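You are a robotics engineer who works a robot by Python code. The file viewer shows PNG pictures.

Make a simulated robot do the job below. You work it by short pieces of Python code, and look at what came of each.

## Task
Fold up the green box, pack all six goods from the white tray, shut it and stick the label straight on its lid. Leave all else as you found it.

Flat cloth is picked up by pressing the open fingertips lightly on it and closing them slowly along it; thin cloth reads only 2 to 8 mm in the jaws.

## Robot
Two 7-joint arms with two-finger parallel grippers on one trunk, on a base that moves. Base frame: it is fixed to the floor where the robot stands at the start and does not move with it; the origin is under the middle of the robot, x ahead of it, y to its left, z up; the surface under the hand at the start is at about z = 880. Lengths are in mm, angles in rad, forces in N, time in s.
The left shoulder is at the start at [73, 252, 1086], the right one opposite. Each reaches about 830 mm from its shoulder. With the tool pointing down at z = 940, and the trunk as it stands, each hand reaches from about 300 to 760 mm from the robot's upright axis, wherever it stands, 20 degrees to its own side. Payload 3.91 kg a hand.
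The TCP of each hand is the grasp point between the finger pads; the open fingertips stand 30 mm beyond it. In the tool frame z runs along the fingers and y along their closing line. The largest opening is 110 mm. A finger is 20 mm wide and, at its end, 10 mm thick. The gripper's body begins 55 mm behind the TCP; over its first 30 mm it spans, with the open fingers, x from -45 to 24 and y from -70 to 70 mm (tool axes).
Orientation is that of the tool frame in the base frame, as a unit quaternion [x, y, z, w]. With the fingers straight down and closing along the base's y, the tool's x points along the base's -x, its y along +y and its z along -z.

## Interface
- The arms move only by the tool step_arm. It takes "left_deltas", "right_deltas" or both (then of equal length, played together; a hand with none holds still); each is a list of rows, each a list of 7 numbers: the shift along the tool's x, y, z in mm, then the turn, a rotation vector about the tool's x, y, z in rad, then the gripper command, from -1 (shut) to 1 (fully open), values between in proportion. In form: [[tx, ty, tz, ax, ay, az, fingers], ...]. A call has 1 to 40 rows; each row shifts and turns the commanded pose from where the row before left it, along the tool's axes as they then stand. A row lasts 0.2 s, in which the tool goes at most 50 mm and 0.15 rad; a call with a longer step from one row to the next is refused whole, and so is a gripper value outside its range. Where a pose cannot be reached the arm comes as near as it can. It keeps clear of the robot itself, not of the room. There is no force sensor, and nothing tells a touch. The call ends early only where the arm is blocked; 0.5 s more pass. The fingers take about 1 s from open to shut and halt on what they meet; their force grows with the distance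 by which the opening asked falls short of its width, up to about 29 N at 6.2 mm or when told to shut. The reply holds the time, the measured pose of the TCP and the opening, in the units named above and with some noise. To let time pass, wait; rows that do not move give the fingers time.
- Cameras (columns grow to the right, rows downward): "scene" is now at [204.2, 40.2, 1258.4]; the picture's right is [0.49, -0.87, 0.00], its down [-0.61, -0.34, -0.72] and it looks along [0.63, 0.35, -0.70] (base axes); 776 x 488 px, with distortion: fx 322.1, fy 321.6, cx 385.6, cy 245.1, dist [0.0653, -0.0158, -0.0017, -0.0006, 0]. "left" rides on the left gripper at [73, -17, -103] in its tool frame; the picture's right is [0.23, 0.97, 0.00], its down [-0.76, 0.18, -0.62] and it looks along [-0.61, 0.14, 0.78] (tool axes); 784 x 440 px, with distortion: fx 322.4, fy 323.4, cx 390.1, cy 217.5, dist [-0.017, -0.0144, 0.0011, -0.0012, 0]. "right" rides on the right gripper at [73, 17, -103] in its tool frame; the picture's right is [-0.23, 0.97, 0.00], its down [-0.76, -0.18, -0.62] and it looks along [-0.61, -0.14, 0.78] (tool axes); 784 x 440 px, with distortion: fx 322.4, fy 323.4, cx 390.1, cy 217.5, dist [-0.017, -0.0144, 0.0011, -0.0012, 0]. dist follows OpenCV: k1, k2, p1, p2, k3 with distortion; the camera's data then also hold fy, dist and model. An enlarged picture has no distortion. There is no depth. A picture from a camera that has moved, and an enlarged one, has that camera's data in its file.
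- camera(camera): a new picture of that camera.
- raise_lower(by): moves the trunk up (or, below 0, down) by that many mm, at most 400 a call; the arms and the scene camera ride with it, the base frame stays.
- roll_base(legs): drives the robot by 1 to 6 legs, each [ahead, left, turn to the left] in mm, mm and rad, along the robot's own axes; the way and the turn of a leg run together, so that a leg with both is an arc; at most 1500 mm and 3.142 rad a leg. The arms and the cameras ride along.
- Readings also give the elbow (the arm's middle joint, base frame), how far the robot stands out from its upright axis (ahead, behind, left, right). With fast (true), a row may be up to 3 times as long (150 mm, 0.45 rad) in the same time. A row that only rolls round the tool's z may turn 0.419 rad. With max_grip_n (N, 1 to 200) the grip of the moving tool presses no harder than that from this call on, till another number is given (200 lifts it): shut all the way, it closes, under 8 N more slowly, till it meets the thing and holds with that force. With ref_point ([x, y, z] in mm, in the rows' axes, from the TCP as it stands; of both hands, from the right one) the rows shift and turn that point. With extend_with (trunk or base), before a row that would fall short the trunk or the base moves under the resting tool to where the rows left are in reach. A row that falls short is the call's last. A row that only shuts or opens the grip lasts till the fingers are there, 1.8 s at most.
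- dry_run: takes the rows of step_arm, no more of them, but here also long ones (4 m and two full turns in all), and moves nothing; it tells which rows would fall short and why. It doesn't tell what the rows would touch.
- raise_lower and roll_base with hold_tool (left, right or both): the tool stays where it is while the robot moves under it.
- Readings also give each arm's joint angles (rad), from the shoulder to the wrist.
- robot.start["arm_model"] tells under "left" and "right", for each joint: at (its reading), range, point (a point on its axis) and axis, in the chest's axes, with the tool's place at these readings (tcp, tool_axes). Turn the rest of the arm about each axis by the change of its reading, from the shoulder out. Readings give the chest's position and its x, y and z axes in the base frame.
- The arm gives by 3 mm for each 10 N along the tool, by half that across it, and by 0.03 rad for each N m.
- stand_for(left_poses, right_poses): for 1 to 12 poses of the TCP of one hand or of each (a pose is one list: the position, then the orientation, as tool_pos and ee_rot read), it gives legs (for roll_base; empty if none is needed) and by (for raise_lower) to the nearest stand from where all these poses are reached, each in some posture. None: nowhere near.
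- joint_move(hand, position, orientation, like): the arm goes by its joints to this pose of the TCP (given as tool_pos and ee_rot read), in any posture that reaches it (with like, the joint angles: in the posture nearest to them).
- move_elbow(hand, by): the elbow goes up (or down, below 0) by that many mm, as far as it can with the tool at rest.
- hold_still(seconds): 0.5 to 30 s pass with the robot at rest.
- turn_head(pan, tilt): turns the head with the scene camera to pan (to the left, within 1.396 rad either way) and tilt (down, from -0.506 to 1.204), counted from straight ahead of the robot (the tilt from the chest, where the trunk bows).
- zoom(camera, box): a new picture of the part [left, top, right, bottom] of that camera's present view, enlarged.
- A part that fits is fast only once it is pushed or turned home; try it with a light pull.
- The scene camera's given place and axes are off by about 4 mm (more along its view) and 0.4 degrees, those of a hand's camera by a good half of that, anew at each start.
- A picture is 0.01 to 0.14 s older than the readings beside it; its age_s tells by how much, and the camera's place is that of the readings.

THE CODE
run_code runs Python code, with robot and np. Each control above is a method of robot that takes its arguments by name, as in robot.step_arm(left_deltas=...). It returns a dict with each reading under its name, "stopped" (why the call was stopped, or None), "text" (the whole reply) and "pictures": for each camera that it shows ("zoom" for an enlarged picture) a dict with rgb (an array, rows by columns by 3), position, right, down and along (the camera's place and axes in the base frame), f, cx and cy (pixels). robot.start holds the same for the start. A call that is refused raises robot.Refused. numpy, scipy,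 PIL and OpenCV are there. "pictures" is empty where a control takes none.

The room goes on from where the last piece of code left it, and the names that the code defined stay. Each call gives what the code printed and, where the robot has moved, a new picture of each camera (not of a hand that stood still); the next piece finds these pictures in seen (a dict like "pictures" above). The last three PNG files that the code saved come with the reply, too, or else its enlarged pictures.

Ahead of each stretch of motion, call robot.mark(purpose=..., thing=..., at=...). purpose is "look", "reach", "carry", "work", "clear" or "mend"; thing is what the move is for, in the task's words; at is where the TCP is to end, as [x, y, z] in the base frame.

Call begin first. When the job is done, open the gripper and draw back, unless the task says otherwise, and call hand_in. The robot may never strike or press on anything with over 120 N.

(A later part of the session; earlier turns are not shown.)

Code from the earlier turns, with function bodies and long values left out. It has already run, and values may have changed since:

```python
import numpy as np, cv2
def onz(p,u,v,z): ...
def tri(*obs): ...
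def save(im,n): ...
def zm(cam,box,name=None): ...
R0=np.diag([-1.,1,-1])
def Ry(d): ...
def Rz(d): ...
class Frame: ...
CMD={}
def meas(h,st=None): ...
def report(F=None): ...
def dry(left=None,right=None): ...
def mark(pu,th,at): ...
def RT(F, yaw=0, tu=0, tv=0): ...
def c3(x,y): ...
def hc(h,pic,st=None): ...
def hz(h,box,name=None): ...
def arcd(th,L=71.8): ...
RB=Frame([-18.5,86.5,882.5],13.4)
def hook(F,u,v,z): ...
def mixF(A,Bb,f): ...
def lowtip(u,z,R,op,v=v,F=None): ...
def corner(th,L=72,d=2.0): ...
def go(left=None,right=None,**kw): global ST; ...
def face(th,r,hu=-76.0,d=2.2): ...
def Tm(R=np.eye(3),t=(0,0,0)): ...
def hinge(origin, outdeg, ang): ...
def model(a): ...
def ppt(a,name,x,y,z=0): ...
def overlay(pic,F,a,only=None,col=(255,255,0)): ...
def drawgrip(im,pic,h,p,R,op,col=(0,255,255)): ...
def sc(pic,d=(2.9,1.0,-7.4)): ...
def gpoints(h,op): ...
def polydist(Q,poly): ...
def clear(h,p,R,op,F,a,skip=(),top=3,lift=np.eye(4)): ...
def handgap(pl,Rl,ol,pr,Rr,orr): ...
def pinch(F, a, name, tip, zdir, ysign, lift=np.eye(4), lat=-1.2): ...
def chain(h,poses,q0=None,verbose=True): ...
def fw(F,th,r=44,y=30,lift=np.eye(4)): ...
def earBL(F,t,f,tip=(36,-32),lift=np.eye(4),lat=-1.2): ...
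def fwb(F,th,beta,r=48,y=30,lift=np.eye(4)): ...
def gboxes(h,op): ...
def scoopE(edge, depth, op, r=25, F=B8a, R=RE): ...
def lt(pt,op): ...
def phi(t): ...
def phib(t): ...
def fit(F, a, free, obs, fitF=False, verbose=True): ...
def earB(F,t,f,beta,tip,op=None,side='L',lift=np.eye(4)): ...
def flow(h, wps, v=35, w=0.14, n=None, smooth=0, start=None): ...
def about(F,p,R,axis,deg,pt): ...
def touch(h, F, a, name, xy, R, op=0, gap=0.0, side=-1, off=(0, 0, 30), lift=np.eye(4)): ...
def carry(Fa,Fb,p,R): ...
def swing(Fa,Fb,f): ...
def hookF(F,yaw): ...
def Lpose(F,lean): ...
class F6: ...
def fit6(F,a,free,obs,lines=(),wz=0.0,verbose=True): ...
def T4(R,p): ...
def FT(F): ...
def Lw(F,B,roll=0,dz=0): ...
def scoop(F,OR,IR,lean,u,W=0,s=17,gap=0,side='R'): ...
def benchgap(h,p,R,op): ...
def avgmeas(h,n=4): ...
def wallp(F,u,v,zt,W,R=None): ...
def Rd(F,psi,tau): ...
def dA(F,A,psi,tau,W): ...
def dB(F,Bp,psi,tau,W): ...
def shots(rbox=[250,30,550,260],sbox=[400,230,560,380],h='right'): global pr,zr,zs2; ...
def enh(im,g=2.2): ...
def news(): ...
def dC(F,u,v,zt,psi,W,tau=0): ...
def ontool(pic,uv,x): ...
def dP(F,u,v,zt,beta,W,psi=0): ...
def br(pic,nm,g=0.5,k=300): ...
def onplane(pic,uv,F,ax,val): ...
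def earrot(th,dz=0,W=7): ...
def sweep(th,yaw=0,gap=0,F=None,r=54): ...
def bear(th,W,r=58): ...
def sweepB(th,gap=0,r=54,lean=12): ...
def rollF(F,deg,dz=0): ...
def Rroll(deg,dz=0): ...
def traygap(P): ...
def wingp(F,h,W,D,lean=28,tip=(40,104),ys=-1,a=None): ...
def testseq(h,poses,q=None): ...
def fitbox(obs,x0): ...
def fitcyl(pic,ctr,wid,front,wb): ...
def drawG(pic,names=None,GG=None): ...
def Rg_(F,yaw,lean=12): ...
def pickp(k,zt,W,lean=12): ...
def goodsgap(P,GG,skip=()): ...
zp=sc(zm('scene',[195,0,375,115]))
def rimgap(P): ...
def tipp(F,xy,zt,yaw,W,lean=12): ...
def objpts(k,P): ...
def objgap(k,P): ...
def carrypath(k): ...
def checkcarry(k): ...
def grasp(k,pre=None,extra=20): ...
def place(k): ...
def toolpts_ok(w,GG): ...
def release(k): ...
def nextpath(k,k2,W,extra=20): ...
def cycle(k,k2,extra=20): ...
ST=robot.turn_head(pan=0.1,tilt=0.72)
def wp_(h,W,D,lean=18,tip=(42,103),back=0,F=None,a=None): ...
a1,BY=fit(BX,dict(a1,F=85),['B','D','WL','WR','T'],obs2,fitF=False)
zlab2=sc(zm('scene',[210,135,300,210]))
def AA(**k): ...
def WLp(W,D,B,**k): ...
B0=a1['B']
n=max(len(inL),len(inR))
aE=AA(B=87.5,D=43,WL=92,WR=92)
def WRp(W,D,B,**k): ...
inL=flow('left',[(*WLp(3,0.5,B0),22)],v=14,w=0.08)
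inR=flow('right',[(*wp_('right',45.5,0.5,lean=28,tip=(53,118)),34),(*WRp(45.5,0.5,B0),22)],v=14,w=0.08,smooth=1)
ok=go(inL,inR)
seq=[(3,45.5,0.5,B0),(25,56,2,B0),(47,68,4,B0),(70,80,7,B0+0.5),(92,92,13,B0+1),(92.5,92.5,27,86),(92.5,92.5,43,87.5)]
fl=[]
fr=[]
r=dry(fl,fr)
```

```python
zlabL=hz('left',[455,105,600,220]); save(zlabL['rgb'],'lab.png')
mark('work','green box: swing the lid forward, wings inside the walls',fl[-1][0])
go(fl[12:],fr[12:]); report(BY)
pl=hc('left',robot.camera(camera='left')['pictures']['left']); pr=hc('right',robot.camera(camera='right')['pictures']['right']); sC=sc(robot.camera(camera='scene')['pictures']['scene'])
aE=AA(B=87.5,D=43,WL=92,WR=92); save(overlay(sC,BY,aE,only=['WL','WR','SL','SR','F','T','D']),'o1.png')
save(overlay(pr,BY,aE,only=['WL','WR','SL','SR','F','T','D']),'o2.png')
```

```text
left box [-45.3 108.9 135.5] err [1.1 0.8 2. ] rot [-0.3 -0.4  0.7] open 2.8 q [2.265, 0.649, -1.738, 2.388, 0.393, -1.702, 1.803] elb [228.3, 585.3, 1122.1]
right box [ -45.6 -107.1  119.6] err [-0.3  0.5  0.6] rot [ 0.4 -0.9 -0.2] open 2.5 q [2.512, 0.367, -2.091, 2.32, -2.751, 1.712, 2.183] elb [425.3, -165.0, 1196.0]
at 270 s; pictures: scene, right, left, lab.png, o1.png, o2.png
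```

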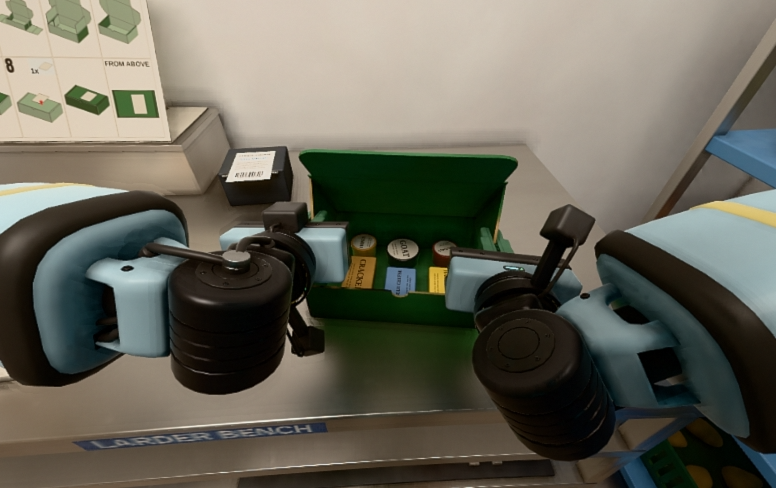

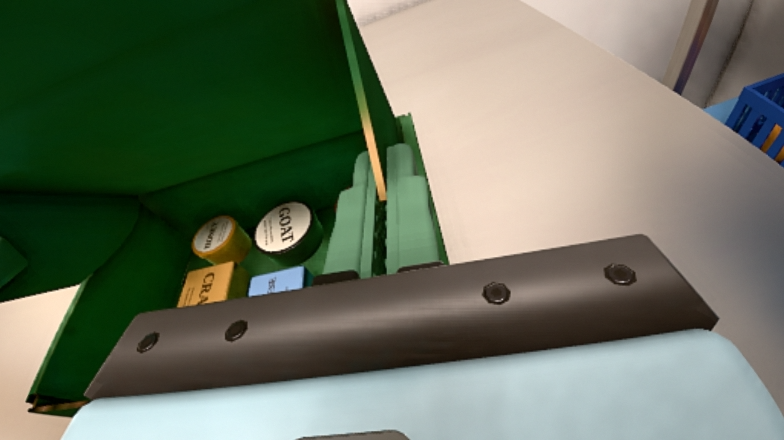

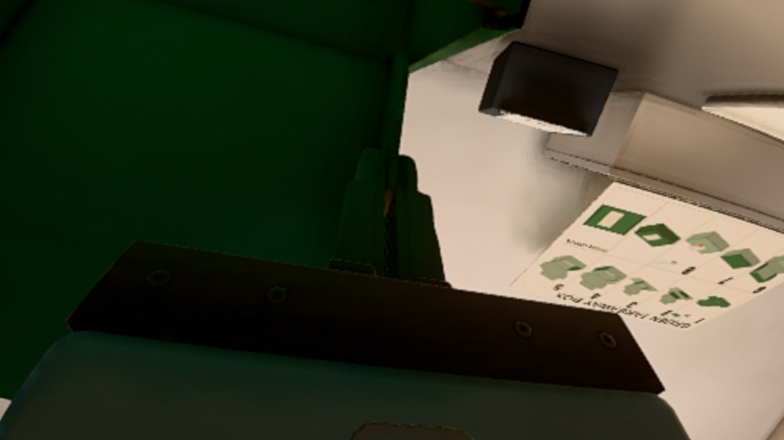

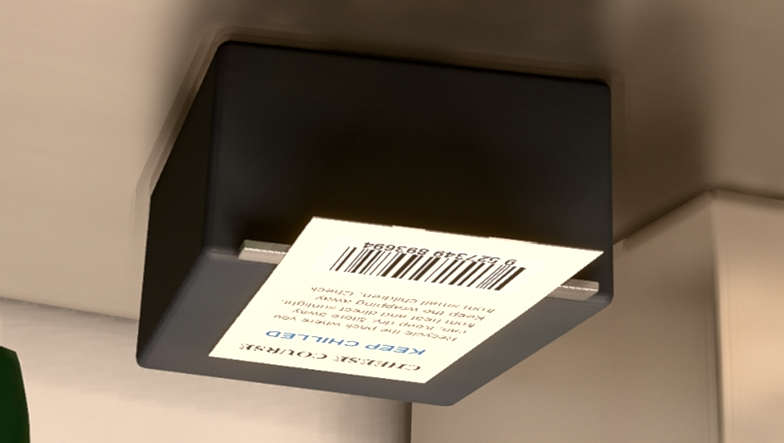

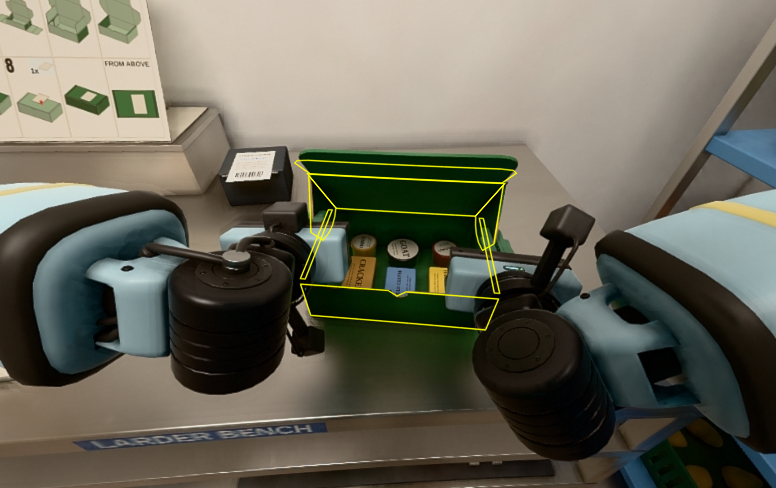

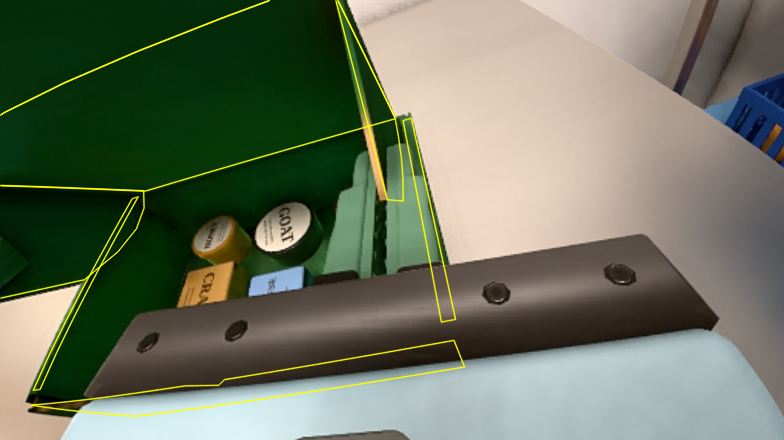

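```python
aE=AA(B=87.5,D=43,WL=90,WR=92,T=0)
pL,RL,_=CMD['left']; pR,RR,_=CMD['right']
vL=32
def flapB(T_,a=None,tau=0,W=58,gap=0):
    a_=dict(a or aE,T=T_); M=model(a_)['T'][0]; R=Rd(BY,-90,tau); Rl=BY.R.T@R; n=M[:3,2]
    inner_deeper=(Rl[:,1]@n)>0
    r,y=(42,-W/2) if inner_deeper else (52,-W/2-10)
    P=(M@[r,vL,-1.2-gap,1])[:3]; return (BY.w(P)-R@[0,y,30],R,W)
o1=(pL+BY.R@[0,4,0],RL,16); o2=(pL-RL[:,2]*42+BY.R@[0,10,0],RL,18)
o3=(BY.w([-85,165,205]),RT(BY,-25,48,0) ,40); o4=(BY.w([-45,135,290]),Rd(BY,-72,14),58); f0=flapB(0,gap=14); o5=(f0[0]+[0,0,14],Rd(BY,-90,3),58)
wA=[(*o1,2)]+flow('left',[o2,o3,o4,o5,f0],v=38,smooth=1,start=o1)
print([clear('left',*P[:3],BY,aE,top=1)[0] for P in wA]); print([handgap(*P[:3],pR,RR,2) for P in wA])
Ts=[0,12,26,40,49,60,75,90,104]
wB=[(*flapB(t),1) for t in Ts]
for t,P in zip(Ts,wB): print(t,BY.l(P[0]).round(0),clear('left',*P[:3],BY,dict(aE,T=t),top=3),handgap(*P[:3],pR,RR,2),clear('right',pR,RR,2,BY,dict(aE,T=t),skip=('WR',),top=1))
hinge_=ppt(aE,'D',0,0); print(hinge_)
wC=[]
for dpsi in(5,11,17,22,26,30.5):
    q,Q=about(BY,wB[-1][0],wB[-1][1],[0,1,0],-dpsi,hinge_); wC.append((q,Q,58,1)); a_=dict(aE,D=43+dpsi,T=104)
    print(49.5-dpsi,BY.l(q).round(0),'flap tip',ppt(a_,'T',67,0).round(0),clear('left',q,Q,58,BY,a_,top=4))
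print('front wall top',ppt(aE,'F',72,50).round(1))
dry(wA+wB+wC,None);
```

```text
[(5, 'tip-1', 'WL'), (3, 'tip-1', 'WL'), (15, 'tip-1', 'WL'), (25, 'tip-1', 'WL'), (32, 'tip-1', 'WL'), (39, 'tip-1', 'WL'), (40, 'tip-1', 'T'), (37, 'tip-1', 'T'), (33, 'tip-1', 'T'), (27, 'tip-1', 'T'), (22, 'tip-1', 'T'), (19, 'tip-1', 'T'), (13, 'tip-1', 'T'), (8, 'tip-1', 'T'), (11, 'tip-1', 'T'), (11, 'tip-1', 'T'), (18, 'tip-1', 'T'), (13, 'tip-1', 'T')]
[105, 108, 121, 135, 148, 159, 166, 173, 180, 182, 182, 184, 182, 178, 173, 151, 132, 122]
0 [-12.  32. 258.] [(0, 'tip-1', 'T'), (14, 'shank-1', 'T'), (46, 'tip-1', 'D')] 111 [(27, 'tip+1', 'SR')]
12 [-19.  32. 250.] [(0, 'tip-1', 'T'), (17, 'shank-1', 'T'), (40, 'tip+1', 'T')] 104 [(27, 'tip+1', 'SR')]
26 [-26.  32. 239.] [(0, 'tip-1', 'T'), (20, 'shank-1', 'T'), (28, 'tip+1', 'D')] 95 [(27, 'tip+1', 'SR')]
40 [-30.  32. 227.] [(0, 'tip-1', 'T'), (17, 'tip+1', 'D'), (18, 'tip+1', 'T')] 88 [(27, 'tip+1', 'SR')]
49 [-31.  32. 219.] [(0, 'tip-1', 'T'), (11, 'tip+1', 'D'), (16, 'tip+1', 'T')] 84 [(27, 'tip+1', 'SR')]
60 [-30.  32. 211.] [(0, 'tip-1', 'T'), (6, 'tip+1', 'D'), (16, 'tip+1', 'T')] 82 [(21, 'rail', 'T')]
75 [-27.  32. 201.] [(0, 'tip-1', 'T'), (1, 'tip+1', 'D'), (18, 'shank+1', 'D')] 80 [(13, 'rail', 'T')]
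90 [-21.  32. 191.] [(0, 'tip+1', 'D'), (0, 'tip-1', 'T'), (16, 'shank+1', 'D')] 81 [(8, 'shank-1', 'T')]
104 [-14.  32. 184.] [(0, 'tip-1', 'T'), (0, 'tip+1', 'D'), (14, 'shank-1', 'T')] 84 [(1, 'shank-1', 'T')]
[80.66240558  0.         72.43099606]
44.5 [-23.  32. 175.] flap tip [-61.   0. 121.] [(0, 'tip-1', 'T'), (0, 'tip+1', 'D'), (14, 'shank-1', 'T'), (17, 'shank+1', 'D')]
38.5 [-34.  32. 164.] flap tip [-66.   0. 106.] [(0, 'tip-1', 'T'), (0, 'tip+1', 'D'), (14, 'shank-1', 'T'), (17, 'shank+1', 'D')]
32.5 [-43.  32. 152.] flap tip [-68.   0.  90.] [(0, 'tip-1', 'T'), (0, 'tip+1', 'D'), (14, 'shank-1', 'T'), (17, 'shank+1', 'D')]
27.5 [-49.  32. 141.] flap tip [-69.   0.  77.] [(0, 'tip-1', 'T'), (0, 'tip+1', 'D'), (14, 'shank-1', 'T'), (17, 'shank+1', 'D')]
23.5 [-53.  32. 131.] flap tip [-69.   0.  67.] [(0, 'tip-1', 'T'), (0, 'tip+1', 'D'), (14, 'shank-1', 'T'), (17, 'shank+1', 'D')]
19.0 [-58.  32. 121.] flap tip [-68.   0.  55.] [(0, 'tip-1', 'T'), (0, 'tip+1', 'D'), (9, 'tip-1', 'F'), (14, 'shank-1', 'T')]
front wall top [-83.8 -50.   71.7]
rows 34 | every row is in reach
at 270 s; pictures: scene
```

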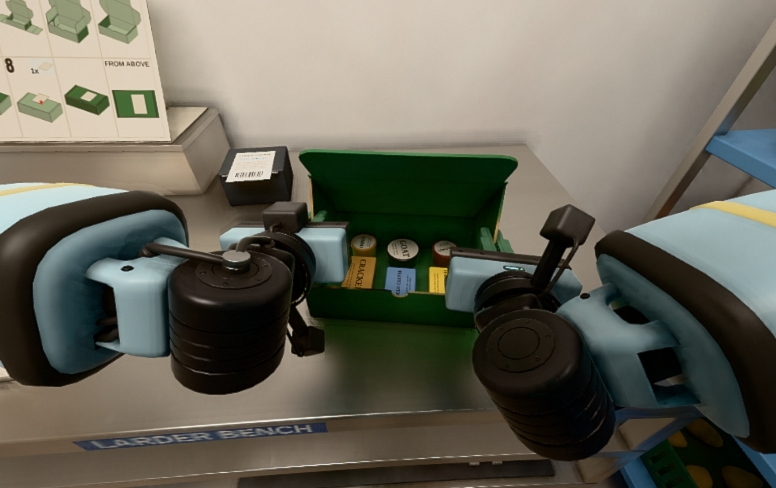

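```python
o4=(BY.w([-45,140,298]),Rd(BY,-72,14),60); f0=flapB(0,gap=8,W=60); o5=(f0[0]+[0,0,22],Rd(BY,-90,3),60)
wA=[(*o1,2)]+flow('left',[o2,o3,o4,o5,f0],v=38,smooth=1,start=o1)
print(min(clear('left',*P[:3],BY,aE,top=1)[0] for P in wA[3:]))
wB=[(*flapB(t,W=60),1) for t in(2,14,27,40,52,65,78,90,97,100)]
r=dry(wA+wB,None)
if 'every row' in r['text']:
    mark('reach','green box: tuck flap',f0[0])
    if go(wA,None,max_grip_n=200):
        mark('work','green box: fold the tuck flap',wB[-1][0]); go(wB,None)
    report(BY)
    pl=hc('left',robot.camera(camera='left')['pictures']['left']); pr=hc('right',robot.camera(camera='right')['pictures']['right']); sC=sc(robot.camera(camera='scene')['pictures']['scene'])
    aG=dict(aE,T=100); save(overlay(sC,BY,aG,only=['F','T','D']),'o1.png'); save(overlay(pl,BY,aG,only=['F','T','D']),'o2.png')
```

```text
(7, 'tip-1', 'T')
rows 29 | every row is in reach
left box [-14.4  32.  188.7] err [0.9 0.  2.7] rot [-0.3  0.8  0.2] open 61.0 q [2.438, 0.257, -1.525, 1.312, 1.862, -1.773, -0.473] elb [283.9, 474.2, 1189.8]
right box [ -43.7 -107.1  117.2] err [ 1.7  0.6 -1.8] rot [ 0.3  0.2 -0.1] open 2.5 q [2.519, 0.367, -2.096, 2.316, -2.737, 1.691, 2.183] elb [423.2, -165.2, 1199.4]
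at 276 s; pictures: scene, left, o1.png, o2.png
```

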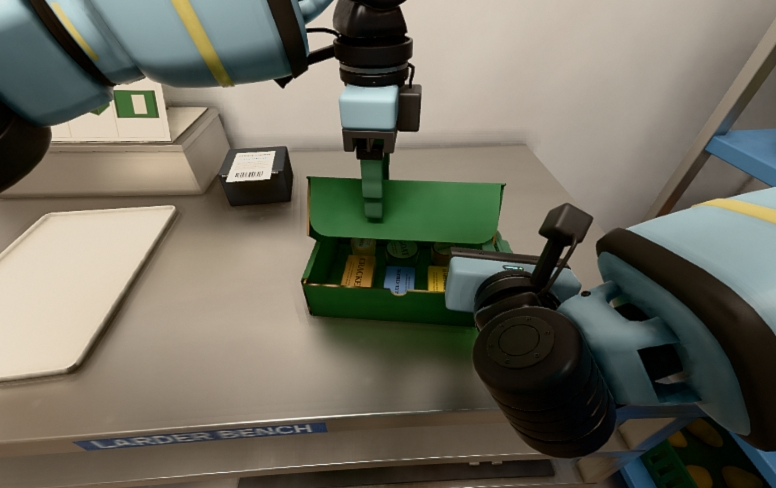

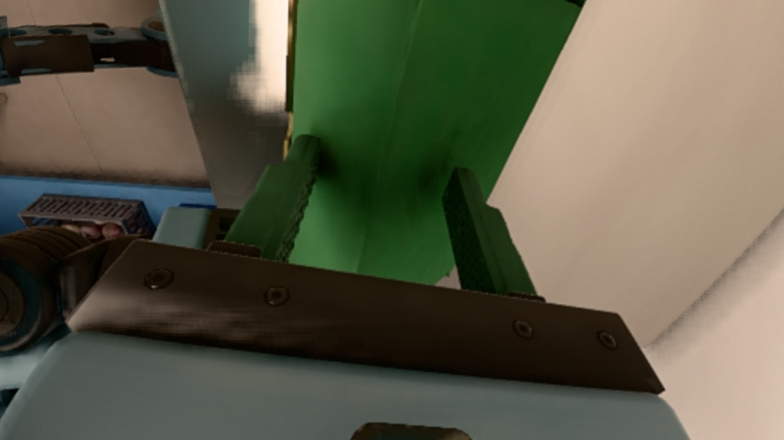

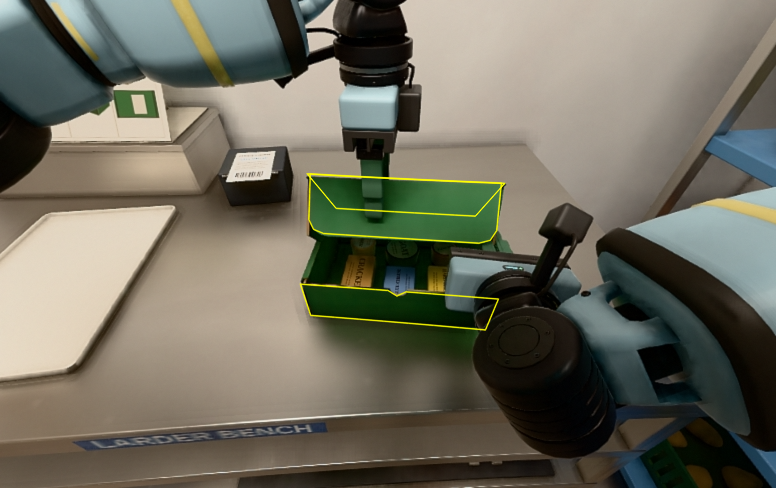

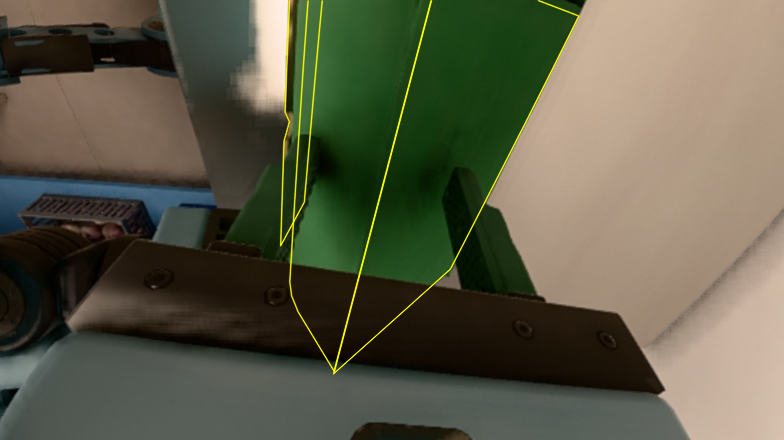

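```python
pR,RR,_=CMD['right']
r1=(pR+BY.R@[0,-3.5,0],RR,12); r2=(pR-RR[:,2]*36+BY.R@[0,-14,0],RR,14); r3=(BY.w([-95,-190,165]),RT(BY,-180,0,0),10)
Rw=BY.R@Ry(-50)@Rz(-165)@R0
r3=(BY.w([-85,-205,170]),Rw,4)
wr=[(*r1,2)]+flow('right',[r2,r3],v=30,smooth=1,start=r1)
print([clear('right',*P[:3],BY,dict(aG,WR=88),top=1)[0] for P in wr]); r=dry(None,wr)
if 'every row' in r['text']:
    mark('clear','green box: let go of the right wing',r3[0]); go(None,wr,max_grip_n=200); report(BY)
    pl=hc('left',robot.camera(camera='left')['pictures']['left']); pr=hc('right',robot.camera(camera='right')['pictures']['right'])
    zc=sc(zm('scene',[280,150,530,340])); save(zc['rgb'],'zc.png')
```

```text
[(2, 'shank+1', 'WR'), (2, 'tip-1', 'WR'), (2, 'tip-1', 'WR'), (26, 'tip-1', 'WR'), (47, 'tip-1', 'WR'), (69, 'tip-1', 'WR'), (80, 'tip-1', 'WR')]
rows 8 | every row is in reach
left box [-14.5  32.1 188.3] err [0.9 0.1 2.3] rot [-0.2  0.1  0.1] open 60.5 q [2.436, 0.26, -1.525, 1.323, 1.855, -1.766, -0.471] elb [281.4, 476.1, 1192.1]
right box [ -83.7 -203.1  169.1] err [ 1.3  1.9 -0.9] rot [ 0.4 -0.2 -0.1] open 4.5 q [2.688, 0.855, -1.834, 2.421, -2.072, 1.407, 1.377] elb [361.5, -319.9, 1210.9]
at 279 s; pictures: scene, right, zc.png
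```

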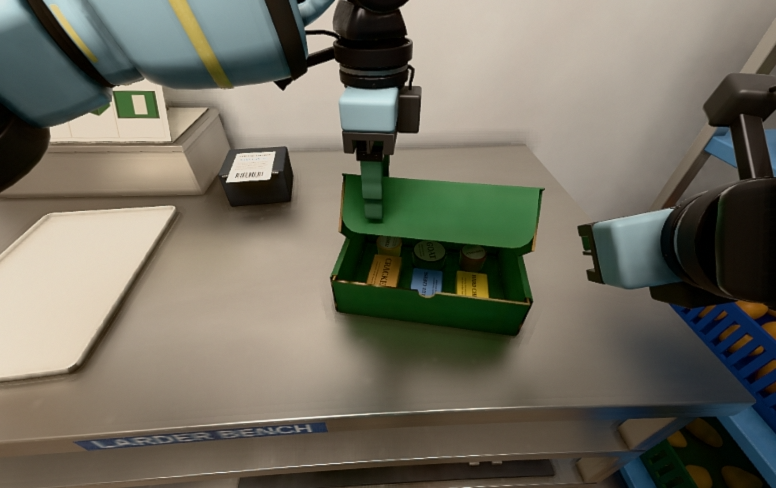

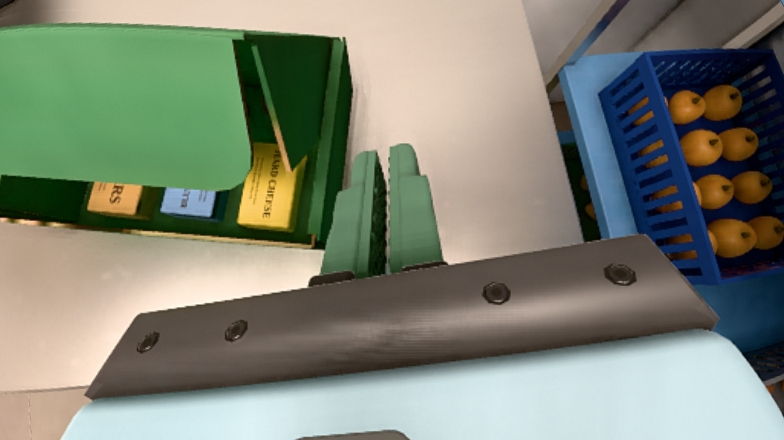

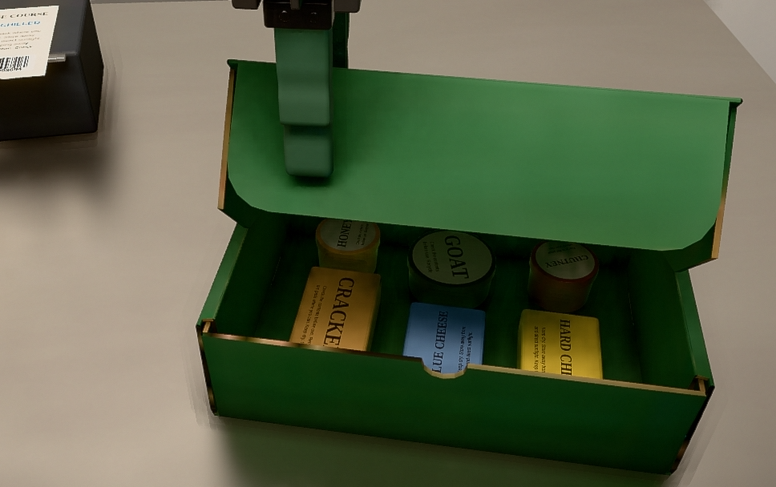

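```python
obs=[(zc,'F',72,-119.5,(203,337)),(zc,'F',72,119.5,(707,394)),(zc,'F',72,-11,(421,359)),(zc,'F',72,11,(469,364)),(zc,'bottom',-78.5,122,(214,413)),(zc,'bottom',-78.5,-122,(672,471)),(zc,'D',151.5,110.5,(229,63)),(zc,'D',151.5,-110.5,(742,101)),(zc,'WL',63,-123,(221,208)),(zc,'WR',63,123,(716,259)),
 (zc,'T',67,88,(270,212)),(zc,'T',67,-88,(668,252)),(pr,'D',151.5,-110.5,(244,35)),(pr,'WR',63,123,(289,170)),(pr,'F',72,119.5,(314,246)),(pr,'B',72.5,-119.5,(335,39)),(pr,'T',67,-88,(222,190))]
aH,BZ=fit(Frame(BY.w([0,-38,0]),BY.deg-3),aG,['F','B','D','T','WL','WR'],obs,fitF=True)
print(RB.l(BZ.w([0,0,0])).round(1),round(BZ.deg-RB.deg,1))
p,R=meas('left'); A=BZ.l(p+R@[0,30.3,30]); Bq=BZ.l(p+R@[0,-30.3,30]); print(A.round(1),Bq.round(1))
for nm,P in(('D',A),('T',Bq)): M=model(aH)[nm][0]; print(nm,((P-M[:3,3])@M[:3,:3]).round(1))
save(overlay(zc,BZ,aH,only=['F','T','D','WL','WR']),'o1.png'); save(overlay(pr,BZ,aH,only=['F','T','D','WR']),'o2.png'); save(overlay(pl,BZ,aH,only=['F','T','D']),'o3.png')
```

```text
{'F': 83.5, 'B': 92.6, 'D': 37.7, 'T': 96.4, 'WL': 89.0, 'WR': 87.7} [ 4.4 -2.5  0.1] res [-2.2 -0.7  0.6 -0.3  0.2  0.9 -0.4  1.1 -1.   0.4 -1.1 -0.3 -0.9 -1.1
 -0.8 -0.9 -0.1  0.8 -0.3 -1.  -4.3  0.7  1.1  0.3  0.6  0.   0.4  0.3
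  1.3 -1.3  4.1  0.5  1.9 -0.2]
[564.3 -19.2   0. ] -2.9
[  7.7  73.3 158.2] [-52.8  70.1 158.4]
D [108.4  73.3  -4.8]
T [41.4 70.1 -0.8]
at 279 s; pictures: o1.png, o2.png, o3.png
```

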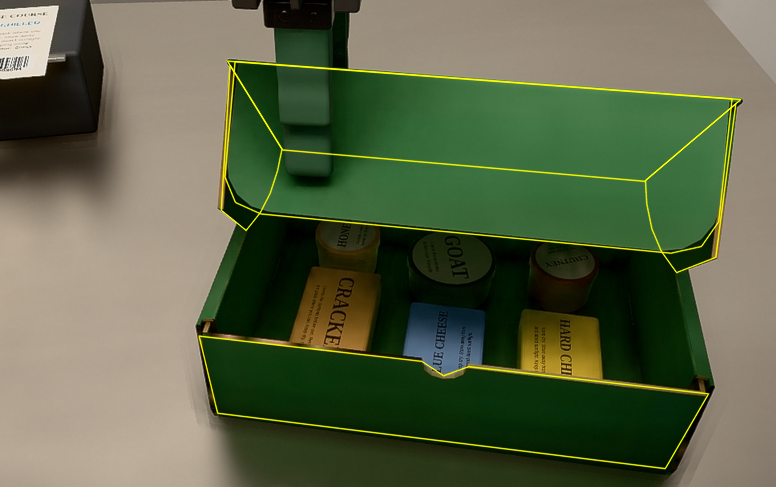

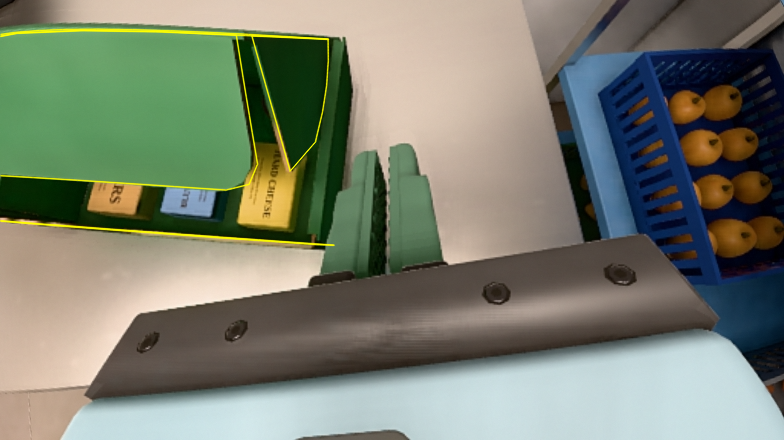

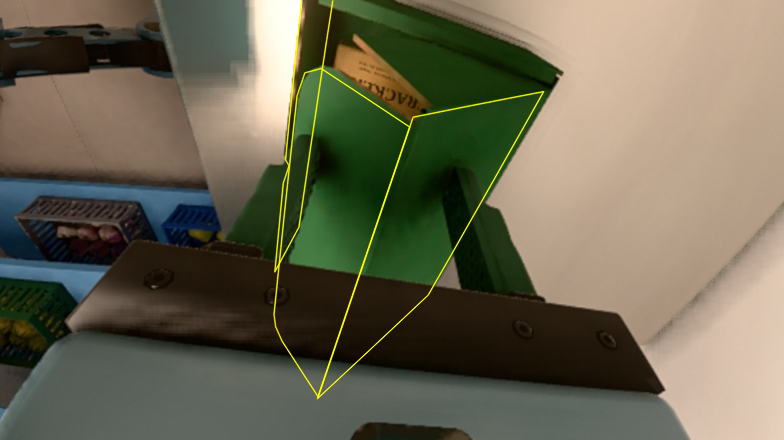

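```python
def corner(psi,T_,F=None,Bw=90.5,v=70,sA=108.5,rB=41.5):
    F=F or BZ; a_=dict(aH,B=Bw,D=180-Bw-psi,T=T_); Md=model(a_)
    A=(Md['D'][0]@[sA,v,-1.6,1])[:3]; Bq=(Md['T'][0]@[rB,v,-1.2,1])[:3]; d=A-Bq; W=np.linalg.norm(d); tau=np.degrees(np.arctan2(d[2],d[0]))
    R=Rd(F,-90,tau); return (F.w((A+Bq)/2)-R@[0,0,30],R,W),a_
wC=[]
for psi,T_ in((48.5,99),(45,103),(40,106),(35,106),(30,106),(26,106),(22.5,105),(20,104)):
    P,a_=corner(psi,T_); wC.append((*P,1)); print(psi,BZ.l(P[0]).round(0),round(P[2],1),'tip',ppt(a_,'T',67,0).round(0),clear('left',*P,BZ,a_,top=4)[2:])
r=dry(wC,None)
if 'every row' in r['text']:
    mark('work','green box: lower the lid, tuck flap inside the front wall',wC[-1][0]); go(wC,None); report(BZ)
    pl=hc('left',robot.camera(camera='left')['pictures']['left']); pr=hc('right',robot.camera(camera='right')['pictures']['right'])
    zc=sc(zm('scene',[300,170,550,350])); save(zc['rgb'],'zc.png'); save(overlay(pr,BZ,a_,only=['F','T','D','WR']),'o2.png')
```

```text
48.5 [-22.  70. 185.] 57.0 tip [-66.   0. 134.] [(16, 'shank-1', 'T'), (17, 'shank+1', 'D')]
45 [-29.  70. 178.] 54.8 tip [-66.   0. 123.] [(15, 'shank-1', 'T'), (16, 'shank+1', 'D')]
40 [-37.  70. 167.] 53.1 tip [-66.   0. 109.] [(14, 'shank-1', 'T'), (15, 'shank+1', 'D')]
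35 [-45.  70. 157.] 53.1 tip [-69.   0.  96.] [(14, 'shank-1', 'T'), (15, 'shank+1', 'D')]
30 [-52.  70. 146.] 53.1 tip [-71.   0.  83.] [(14, 'shank-1', 'T'), (15, 'shank+1', 'D')]
26 [-57.  70. 137.] 53.1 tip [-71.   0.  73.] [(14, 'shank-1', 'T'), (15, 'shank+1', 'D')]
22.5 [-61.  70. 129.] 53.7 tip [-72.   0.  64.] [(15, 'shank-1', 'T'), (15, 'tip-1', 'F')]
20 [-63.  70. 123.] 54.2 tip [-72.   0.  58.] [(9, 'tip-1', 'F'), (15, 'shank-1', 'T')]
rows 8 | every row is in reach
left box [-62.5  69.7 124.3] err [ 0.7 -0.3  1.5] rot [-0.1  0.1 -0.1] open 53.9 q [2.442, 0.435, -1.66, 1.998, 1.33, -1.463, -0.031] elb [256.9, 526.0, 1184.1]
right box [ -79.7 -166.7  169.2] err [ 1.2  1.8 -0.8] rot [ 0.4 -0.1 -0.3] open 4.5 q [2.688, 0.855, -1.834, 2.421, -2.072, 1.408, 1.377] elb [361.5, -319.9, 1210.9]
at 281 s; pictures: scene, left, zc.png, o2.png
```

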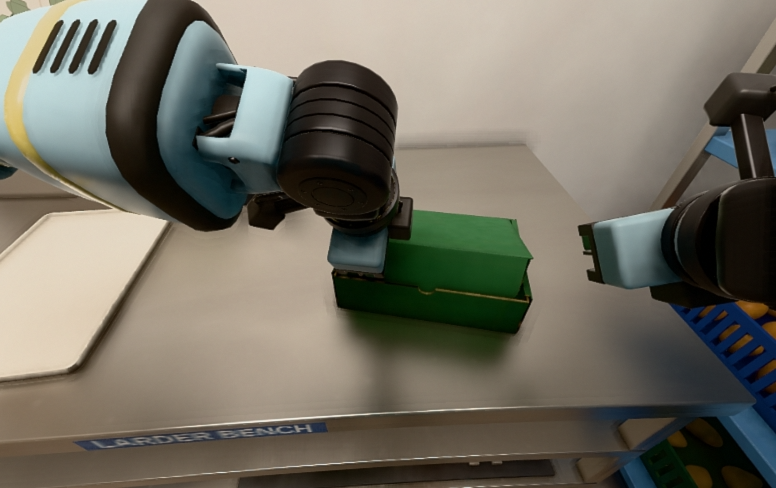

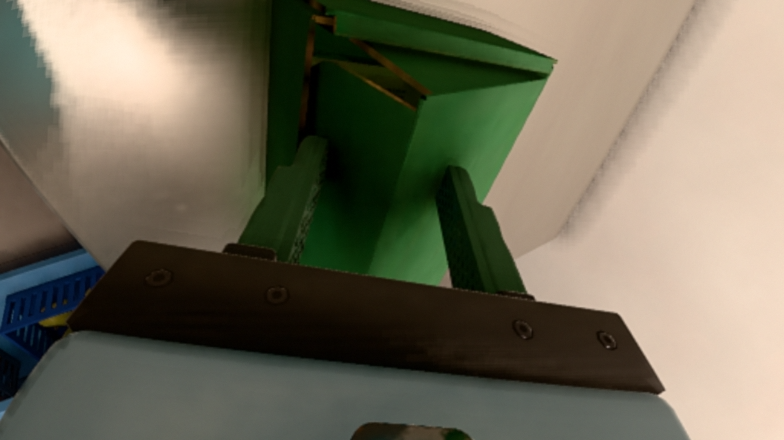

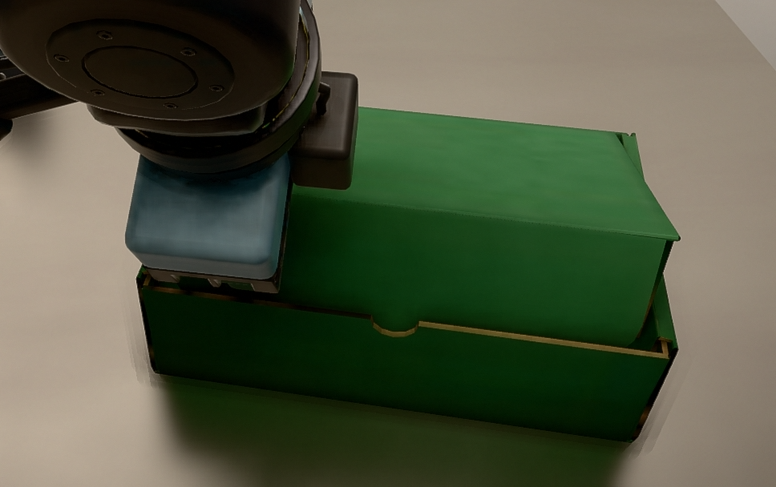

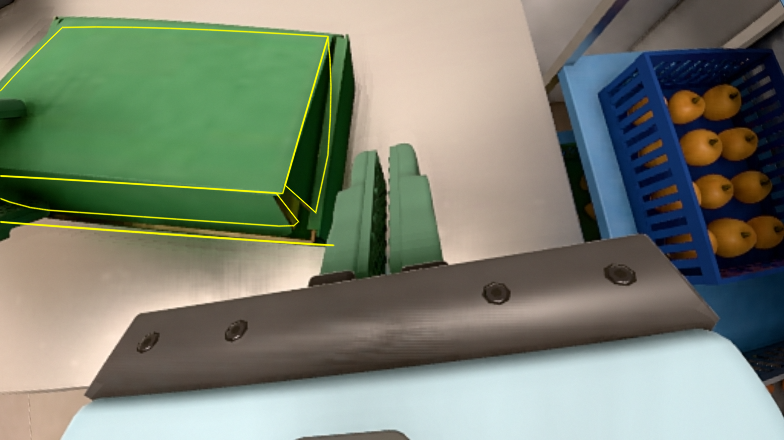

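```python
def lidA(psi,W,dz=0,tau=28,s=110,v=70):
    A=np.array([77.5-s*np.cos(np.radians(psi))+1.2*np.sin(np.radians(psi)),v,71.8+s*np.sin(np.radians(psi))+1.2+dz]); return dA(BZ,A,-90,tau,W)
p,R,W=CMD['left']; print(BZ.l(p+R@[0,W/2,30]).round(1),np.degrees(np.arcsin(R[2,1])).round(1))
wD=[(*lidA(19.5,70,0.8,s=108.5),2),(*lidA(17,82,0.5,s=108.5),2),(*lidA(12,84,s=108.5),1),(*lidA(7,84,s=108.5),1),(*lidA(2.5,84,s=108.5),1),(*lidA(0,84,-2,s=108.5),1),(*lidA(0,84,-4.5,s=108.5),2)]
for P in wD: print(BZ.l(P[0]).round(0),[c for c in clear('left',*P[:3],BZ,dict(aH,B=90,D=90,T=88),top=8) if c[2] in('F','table')][:2])
r=dry(wD,None)
if 'every row' in r['text']:
    mark('work','green box: press the lid shut',wD[-1][0]); go(wD,None); report(BZ)
    p,R=meas('left'); print('A',BZ.l(p+R@[0,ST['left_opening']/2,30]).round(1))
    pl=hc('left',robot.camera(camera='left')['pictures']['left']); pr=hc('right',robot.camera(camera='right')['pictures']['right'])
    zc=sc(zm('scene',[300,170,550,350])); save(zc['rgb'],'zc.png'); zr=hz('right',[0,0,380,260]); save(zr['rgb'],'zr.png')
```

```text
[-24.5  70.  111.1] 31.0
[-69.  70. 120.] [(4, 'tip-1', 'F'), (30, 'shank-1', 'F')]
[-76.  70. 112.] [(11, 'tip-1', 'F'), (29, 'shank-1', 'F')]
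[-80.  70. 102.] [(16, 'tip-1', 'F'), (28, 'shank-1', 'F')]
[-81.  70.  93.] [(19, 'tip-1', 'F'), (28, 'shank-1', 'F')]
[-82.  70.  85.] [(21, 'tip-1', 'F'), (30, 'shank-1', 'F')]
[-82.  70.  78.] [(21, 'tip-1', 'F'), (29, 'tip-1', 'table')]
[-82.  70.  75.] [(22, 'tip-1', 'F'), (27, 'tip-1', 'table')]
rows 10 | every row is in reach
left box [-80.4  70.3  78.1] err [1.7 0.3 2.8] rot [-0.2 -0.2  0.1] open 84.5 q [2.37, 0.433, -1.714, 2.063, 1.274, -1.438, 0.049] elb [261.9, 527.3, 1166.0]
right box [ -79.5 -166.5  169. ] err [ 1.4  2.1 -1. ] rot [ 0.4 -0.1 -0.3] open 4.5 q [2.684, 0.855, -1.838, 2.423, -2.077, 1.407, 1.381] elb [365.8, -320.2, 1210.9]
A [-29.   70.3  71.6]
at 283 s; pictures: scene, left, zc.png, zr.png
```

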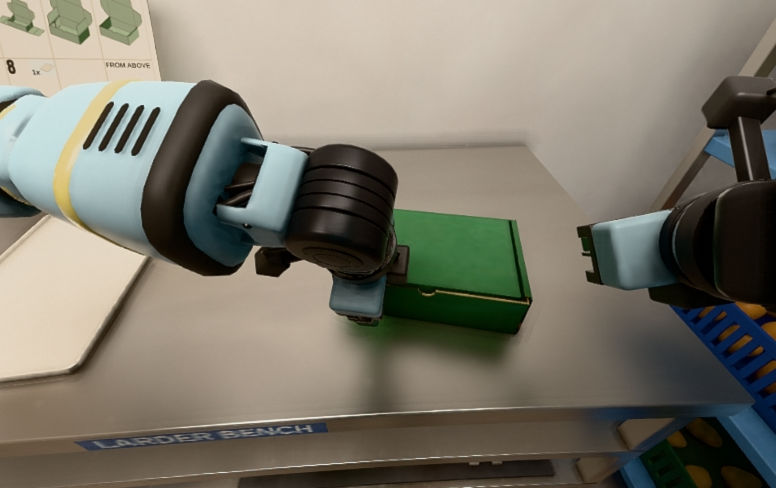

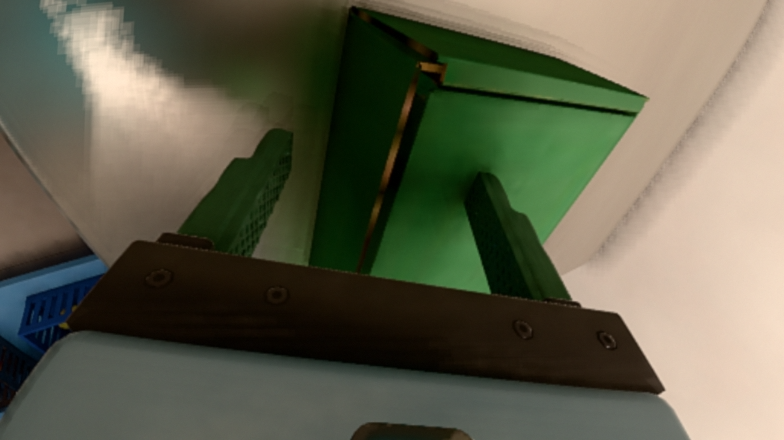

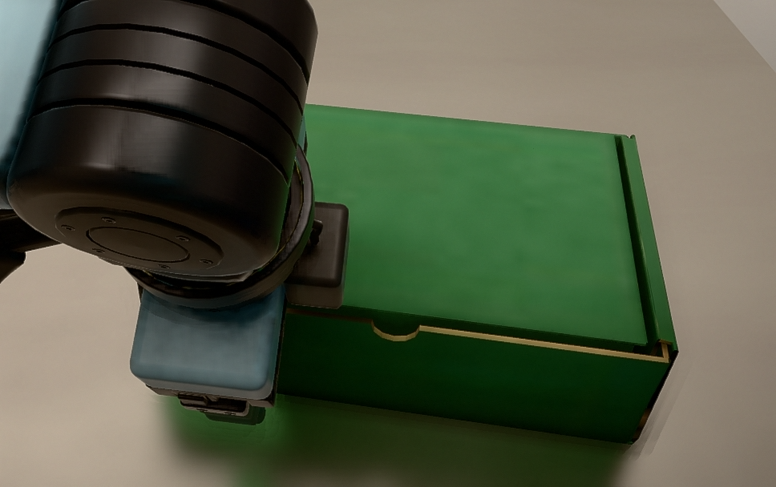

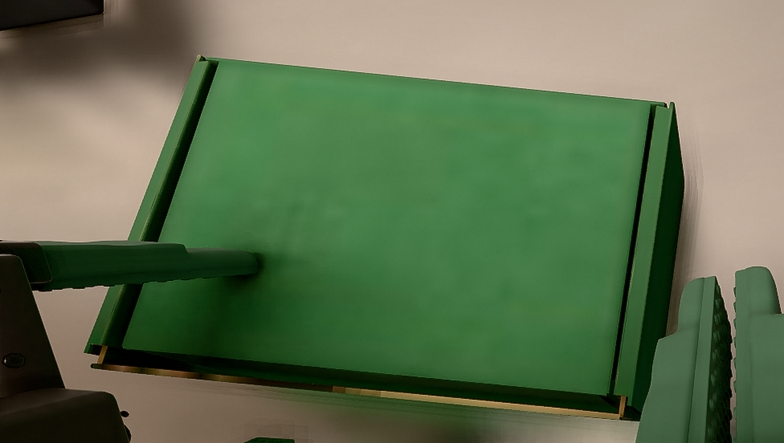

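```python
LC={}
for nm,a_,b_ in(('NR',(482,290),(313,217)),('NL',(204,310),(603,251)),('FR',(517,110),(208,356)),('FL',(274,128),(424,383)),('barR',(533,233),(240,254)),('barL',(180,260),(598,294)),('dispNRtop',(570,228),(203,252)),('dispNLtop',(156,262),(612,297)),('dispNRbot',(613,432),(220,42)),('dispNLbot',(229,463),(610,82))):
    X,e=tri((zlab2,*a_),(zlabL,*b_)); LC[nm]=RB.l(X); print(nm,RB.l(X).round(1),e)
d=lambda a,b:np.linalg.norm(LC[a]-LC[b]).round(1)
print(d('NR','NL'),d('FR','FL'),d('NR','FR'),d('NL','FL'))
for a_,b_ in(('FR','NR'),('FL','NL')): v=LC[a_]-LC[b_]; print(np.degrees(np.arctan2(v[1],v[0])).round(1),np.degrees(np.arcsin(v[2]/np.linalg.norm(v))).round(1))
for z in(70,73,76):
    print(z,[RB.l(onz(zlab2,*uv,882.5+z))[:2].round(0).tolist() for uv in((482,290),(204,310),(517,110),(274,128))],[RB.l(onz(zlabL,*uv,882.5+z))[:2].round(0).tolist() for uv in((313,217),(603,251),(208,356),(424,383))])
save(zp['rgb'],'a.png')
zq=sc(zm('scene',[85,55,175,135])) if False else None
```

```text
NR [675.7 246.6  98.5] [0.7, 0.7]
NL [686.9 332.   81.6] [1.0, 1.0]
FR [795.2 283.6  88.6] [0.7, 0.7]
FL [786.2 356.5  84.3] [0.4, 0.4]
barR [705.3 244.5  97.5] [0.7, 0.7]
barL [704.7 346.5  84.6] [0.2, 0.2]
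dispNRtop [703.9 233.6 100.2] [1.1, 1.1]
dispNLtop [714.4 360.4  78.4] [0.3, 0.3]
dispNRbot [761.6 261.9  -2.1] [2.1, 2.1]
dispNLbot [717.2 363.3   9.2] [1.0, 1.0]
87.9 73.6 125.5 102.4
17.2 -4.6
13.9 1.5
70 [[722.0, 271.0], [704.0, 344.0], [834.0, 301.0], [814.0, 374.0]] [[727.0, 277.0], [708.0, 351.0], [840.0, 307.0], [821.0, 382.0]]
73 [[717.0, 268.0], [699.0, 341.0], [828.0, 298.0], [808.0, 370.0]] [[722.0, 274.0], [703.0, 346.0], [833.0, 303.0], [814.0, 376.0]]
76 [[712.0, 266.0], [694.0, 337.0], [822.0, 295.0], [802.0, 366.0]] [[716.0, 271.0], [698.0, 342.0], [825.0, 300.0], [807.0, 371.0]]
at 283 s; pictures: a.png
```

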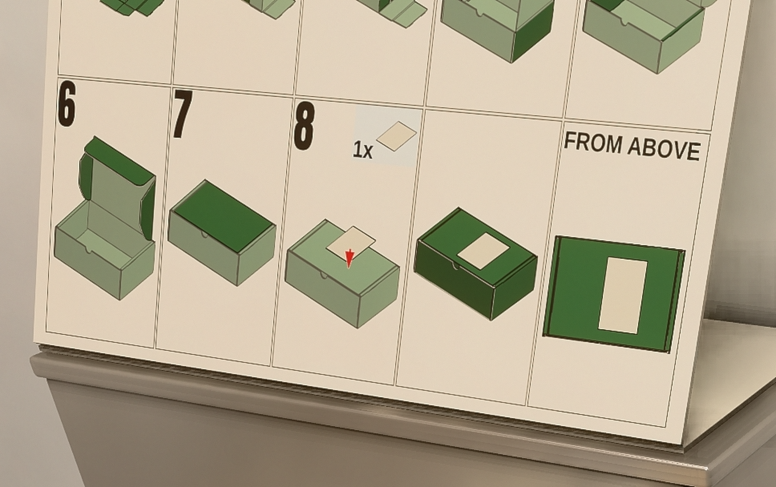

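```python
im=cv2.resize(zp['rgb'][215:370,525:705],None,fx=4.3,fy=4.3,interpolation=cv2.INTER_CUBIC); 
H=cv2.getPerspectiveTransform(np.float32([[557,237],[685.5,251],[669.5,353],[543,337]]),np.float32([[79,123.2],[79,-123.2],[-79,-123.2],[-79,123.2]]))
Q=cv2.perspectiveTransform(np.float32([[[608,257],[647,261.5],[637.5,334],[599,329]]]),H)[0]; print(Q.round(1),Q.mean(0).round(1)); save(im,'a.png')
LF=Frame(RB.w([712,308,72.5]),RB.deg+15)   # origin: middle of the label's near edge, u along the label
def labp(F,u,z=0,tau=75,W=0,v=0): R=Rd(F,-90,tau); return (F.w([u,v,z])-R@[0,0,30],R,W)
p,R,W=CMD['left']
pre=labp(LF,-45,14,72,36)
W_=[(p+[0,0,48]-BZ.U*6,R,70),(BZ.w([-75,200,140]),Rd(BZ,-84,48),44),(pre[0]-LF.U*25+[0,0,14],Rd(LF,-90,68),36),pre]
wl=flow('left',W_,v=42,smooth=1)
aC=dict(aH,B=90,D=90,T=88,WL=88,WR=88)
print([clear('left',*P[:3],BZ,aC,top=1)[0] for P in wl])
g=labp(LF,18,0,75,0); out=labp(LF,-60,45,75,0); pl_=labp(Frame(BZ.w([-57,-20,72.5]),BZ.deg),18,10,72,0)
test=wl+flow('left',[g,out,(pl_[0]+[0,0,50],pl_[1],0),pl_],v=45,start=wl[-1][:3])
dry(test,None); print(clear('left',*g,BZ,aC),clear('left',*pl_,BZ,aC))
```

```text
[[ 57.   20.1]
 [ 56.7 -54.7]
 [-55.9 -57.6]
 [-55.5  17.1]] [  0.6 -18.8]
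[(15, 'tip+1', 'D'), (13, 'tip-1', 'F'), (14, 'tip-1', 'F'), (37, 'tip-1', 'OL'), (69, 'tip-1', 'OL'), (87, 'side', 'OL'), (85, 'tip-1', 'table'), (78, 'tip-1', 'table'), (71, 'tip-1', 'table'), (63, 'tip-1', 'table')]
rows 24 | every row is in reach
[(44, 'rail', 'table'), (44, 'bar', 'table'), (51, 'blue', 'table')] [(0, 'tip-1', 'D'), (0, 'shank-1', 'D'), (5, 'shank-1', 'T')]
at 283 s; pictures: scene, a.png
```

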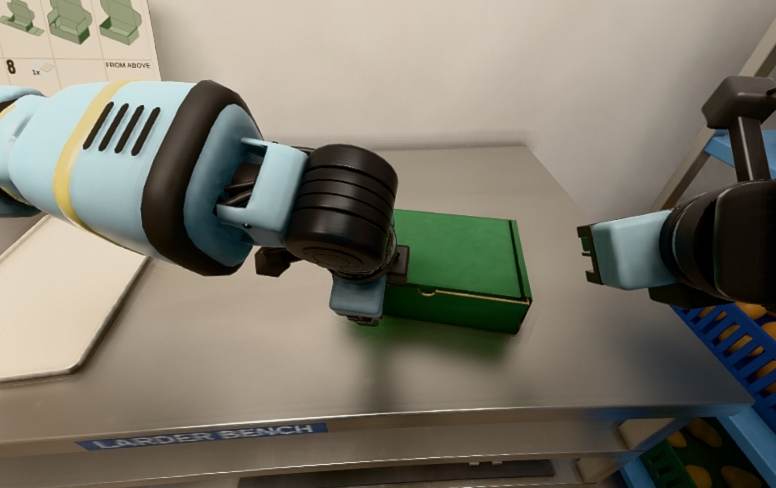

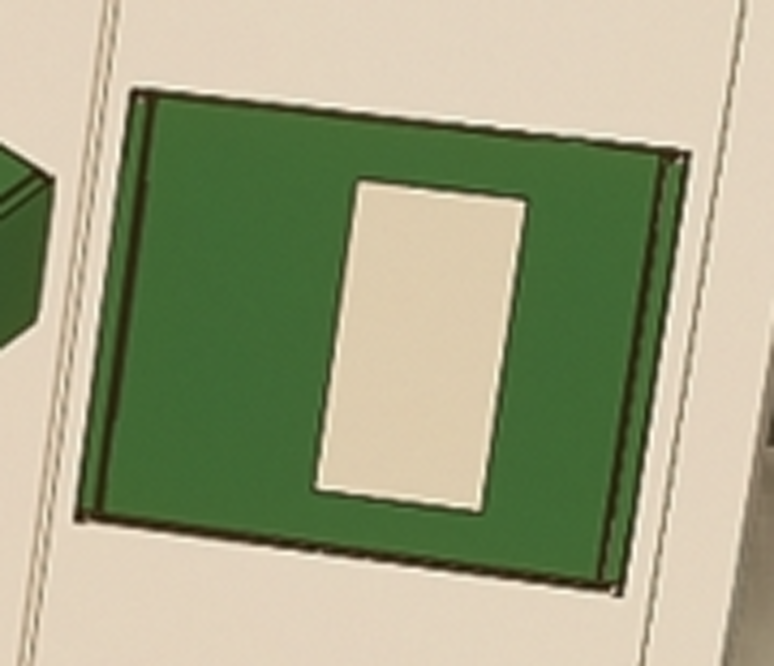

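```python
mark('reach','label',pre[0]); go(wl,None); report(LF)
pl=hc('left',robot.camera(camera='left')['pictures']['left']); pr=hc('right',robot.camera(camera='right')['pictures']['right'])
zr=hz('right',[0,0,380,260]); save(zr['rgb'],'zr.png')
zc=sc(zm('scene',[310,190,550,350])); save(zc['rgb'],'zc.png')
```

```text
left box [-73.6  -0.7  23. ] err [-0.1 -0.7 -0.3] rot [-0.   0.2  0.1] open 36.3 q [2.295, 0.881, -1.941, 1.998, 0.276, -1.295, 0.185] elb [164.3, 635.6, 1112.1]
right box [-354.  -412.2   96.6] err [ 2.2  1.2 -0.9] rot [ 0.3 -0.3 -0.3] open 4.5 q [2.697, 0.857, -1.829, 2.419, -2.061, 1.41, 1.374] elb [365.6, -321.8, 1208.2]
at 286 s; pictures: scene, left, zr.png, zc.png
```

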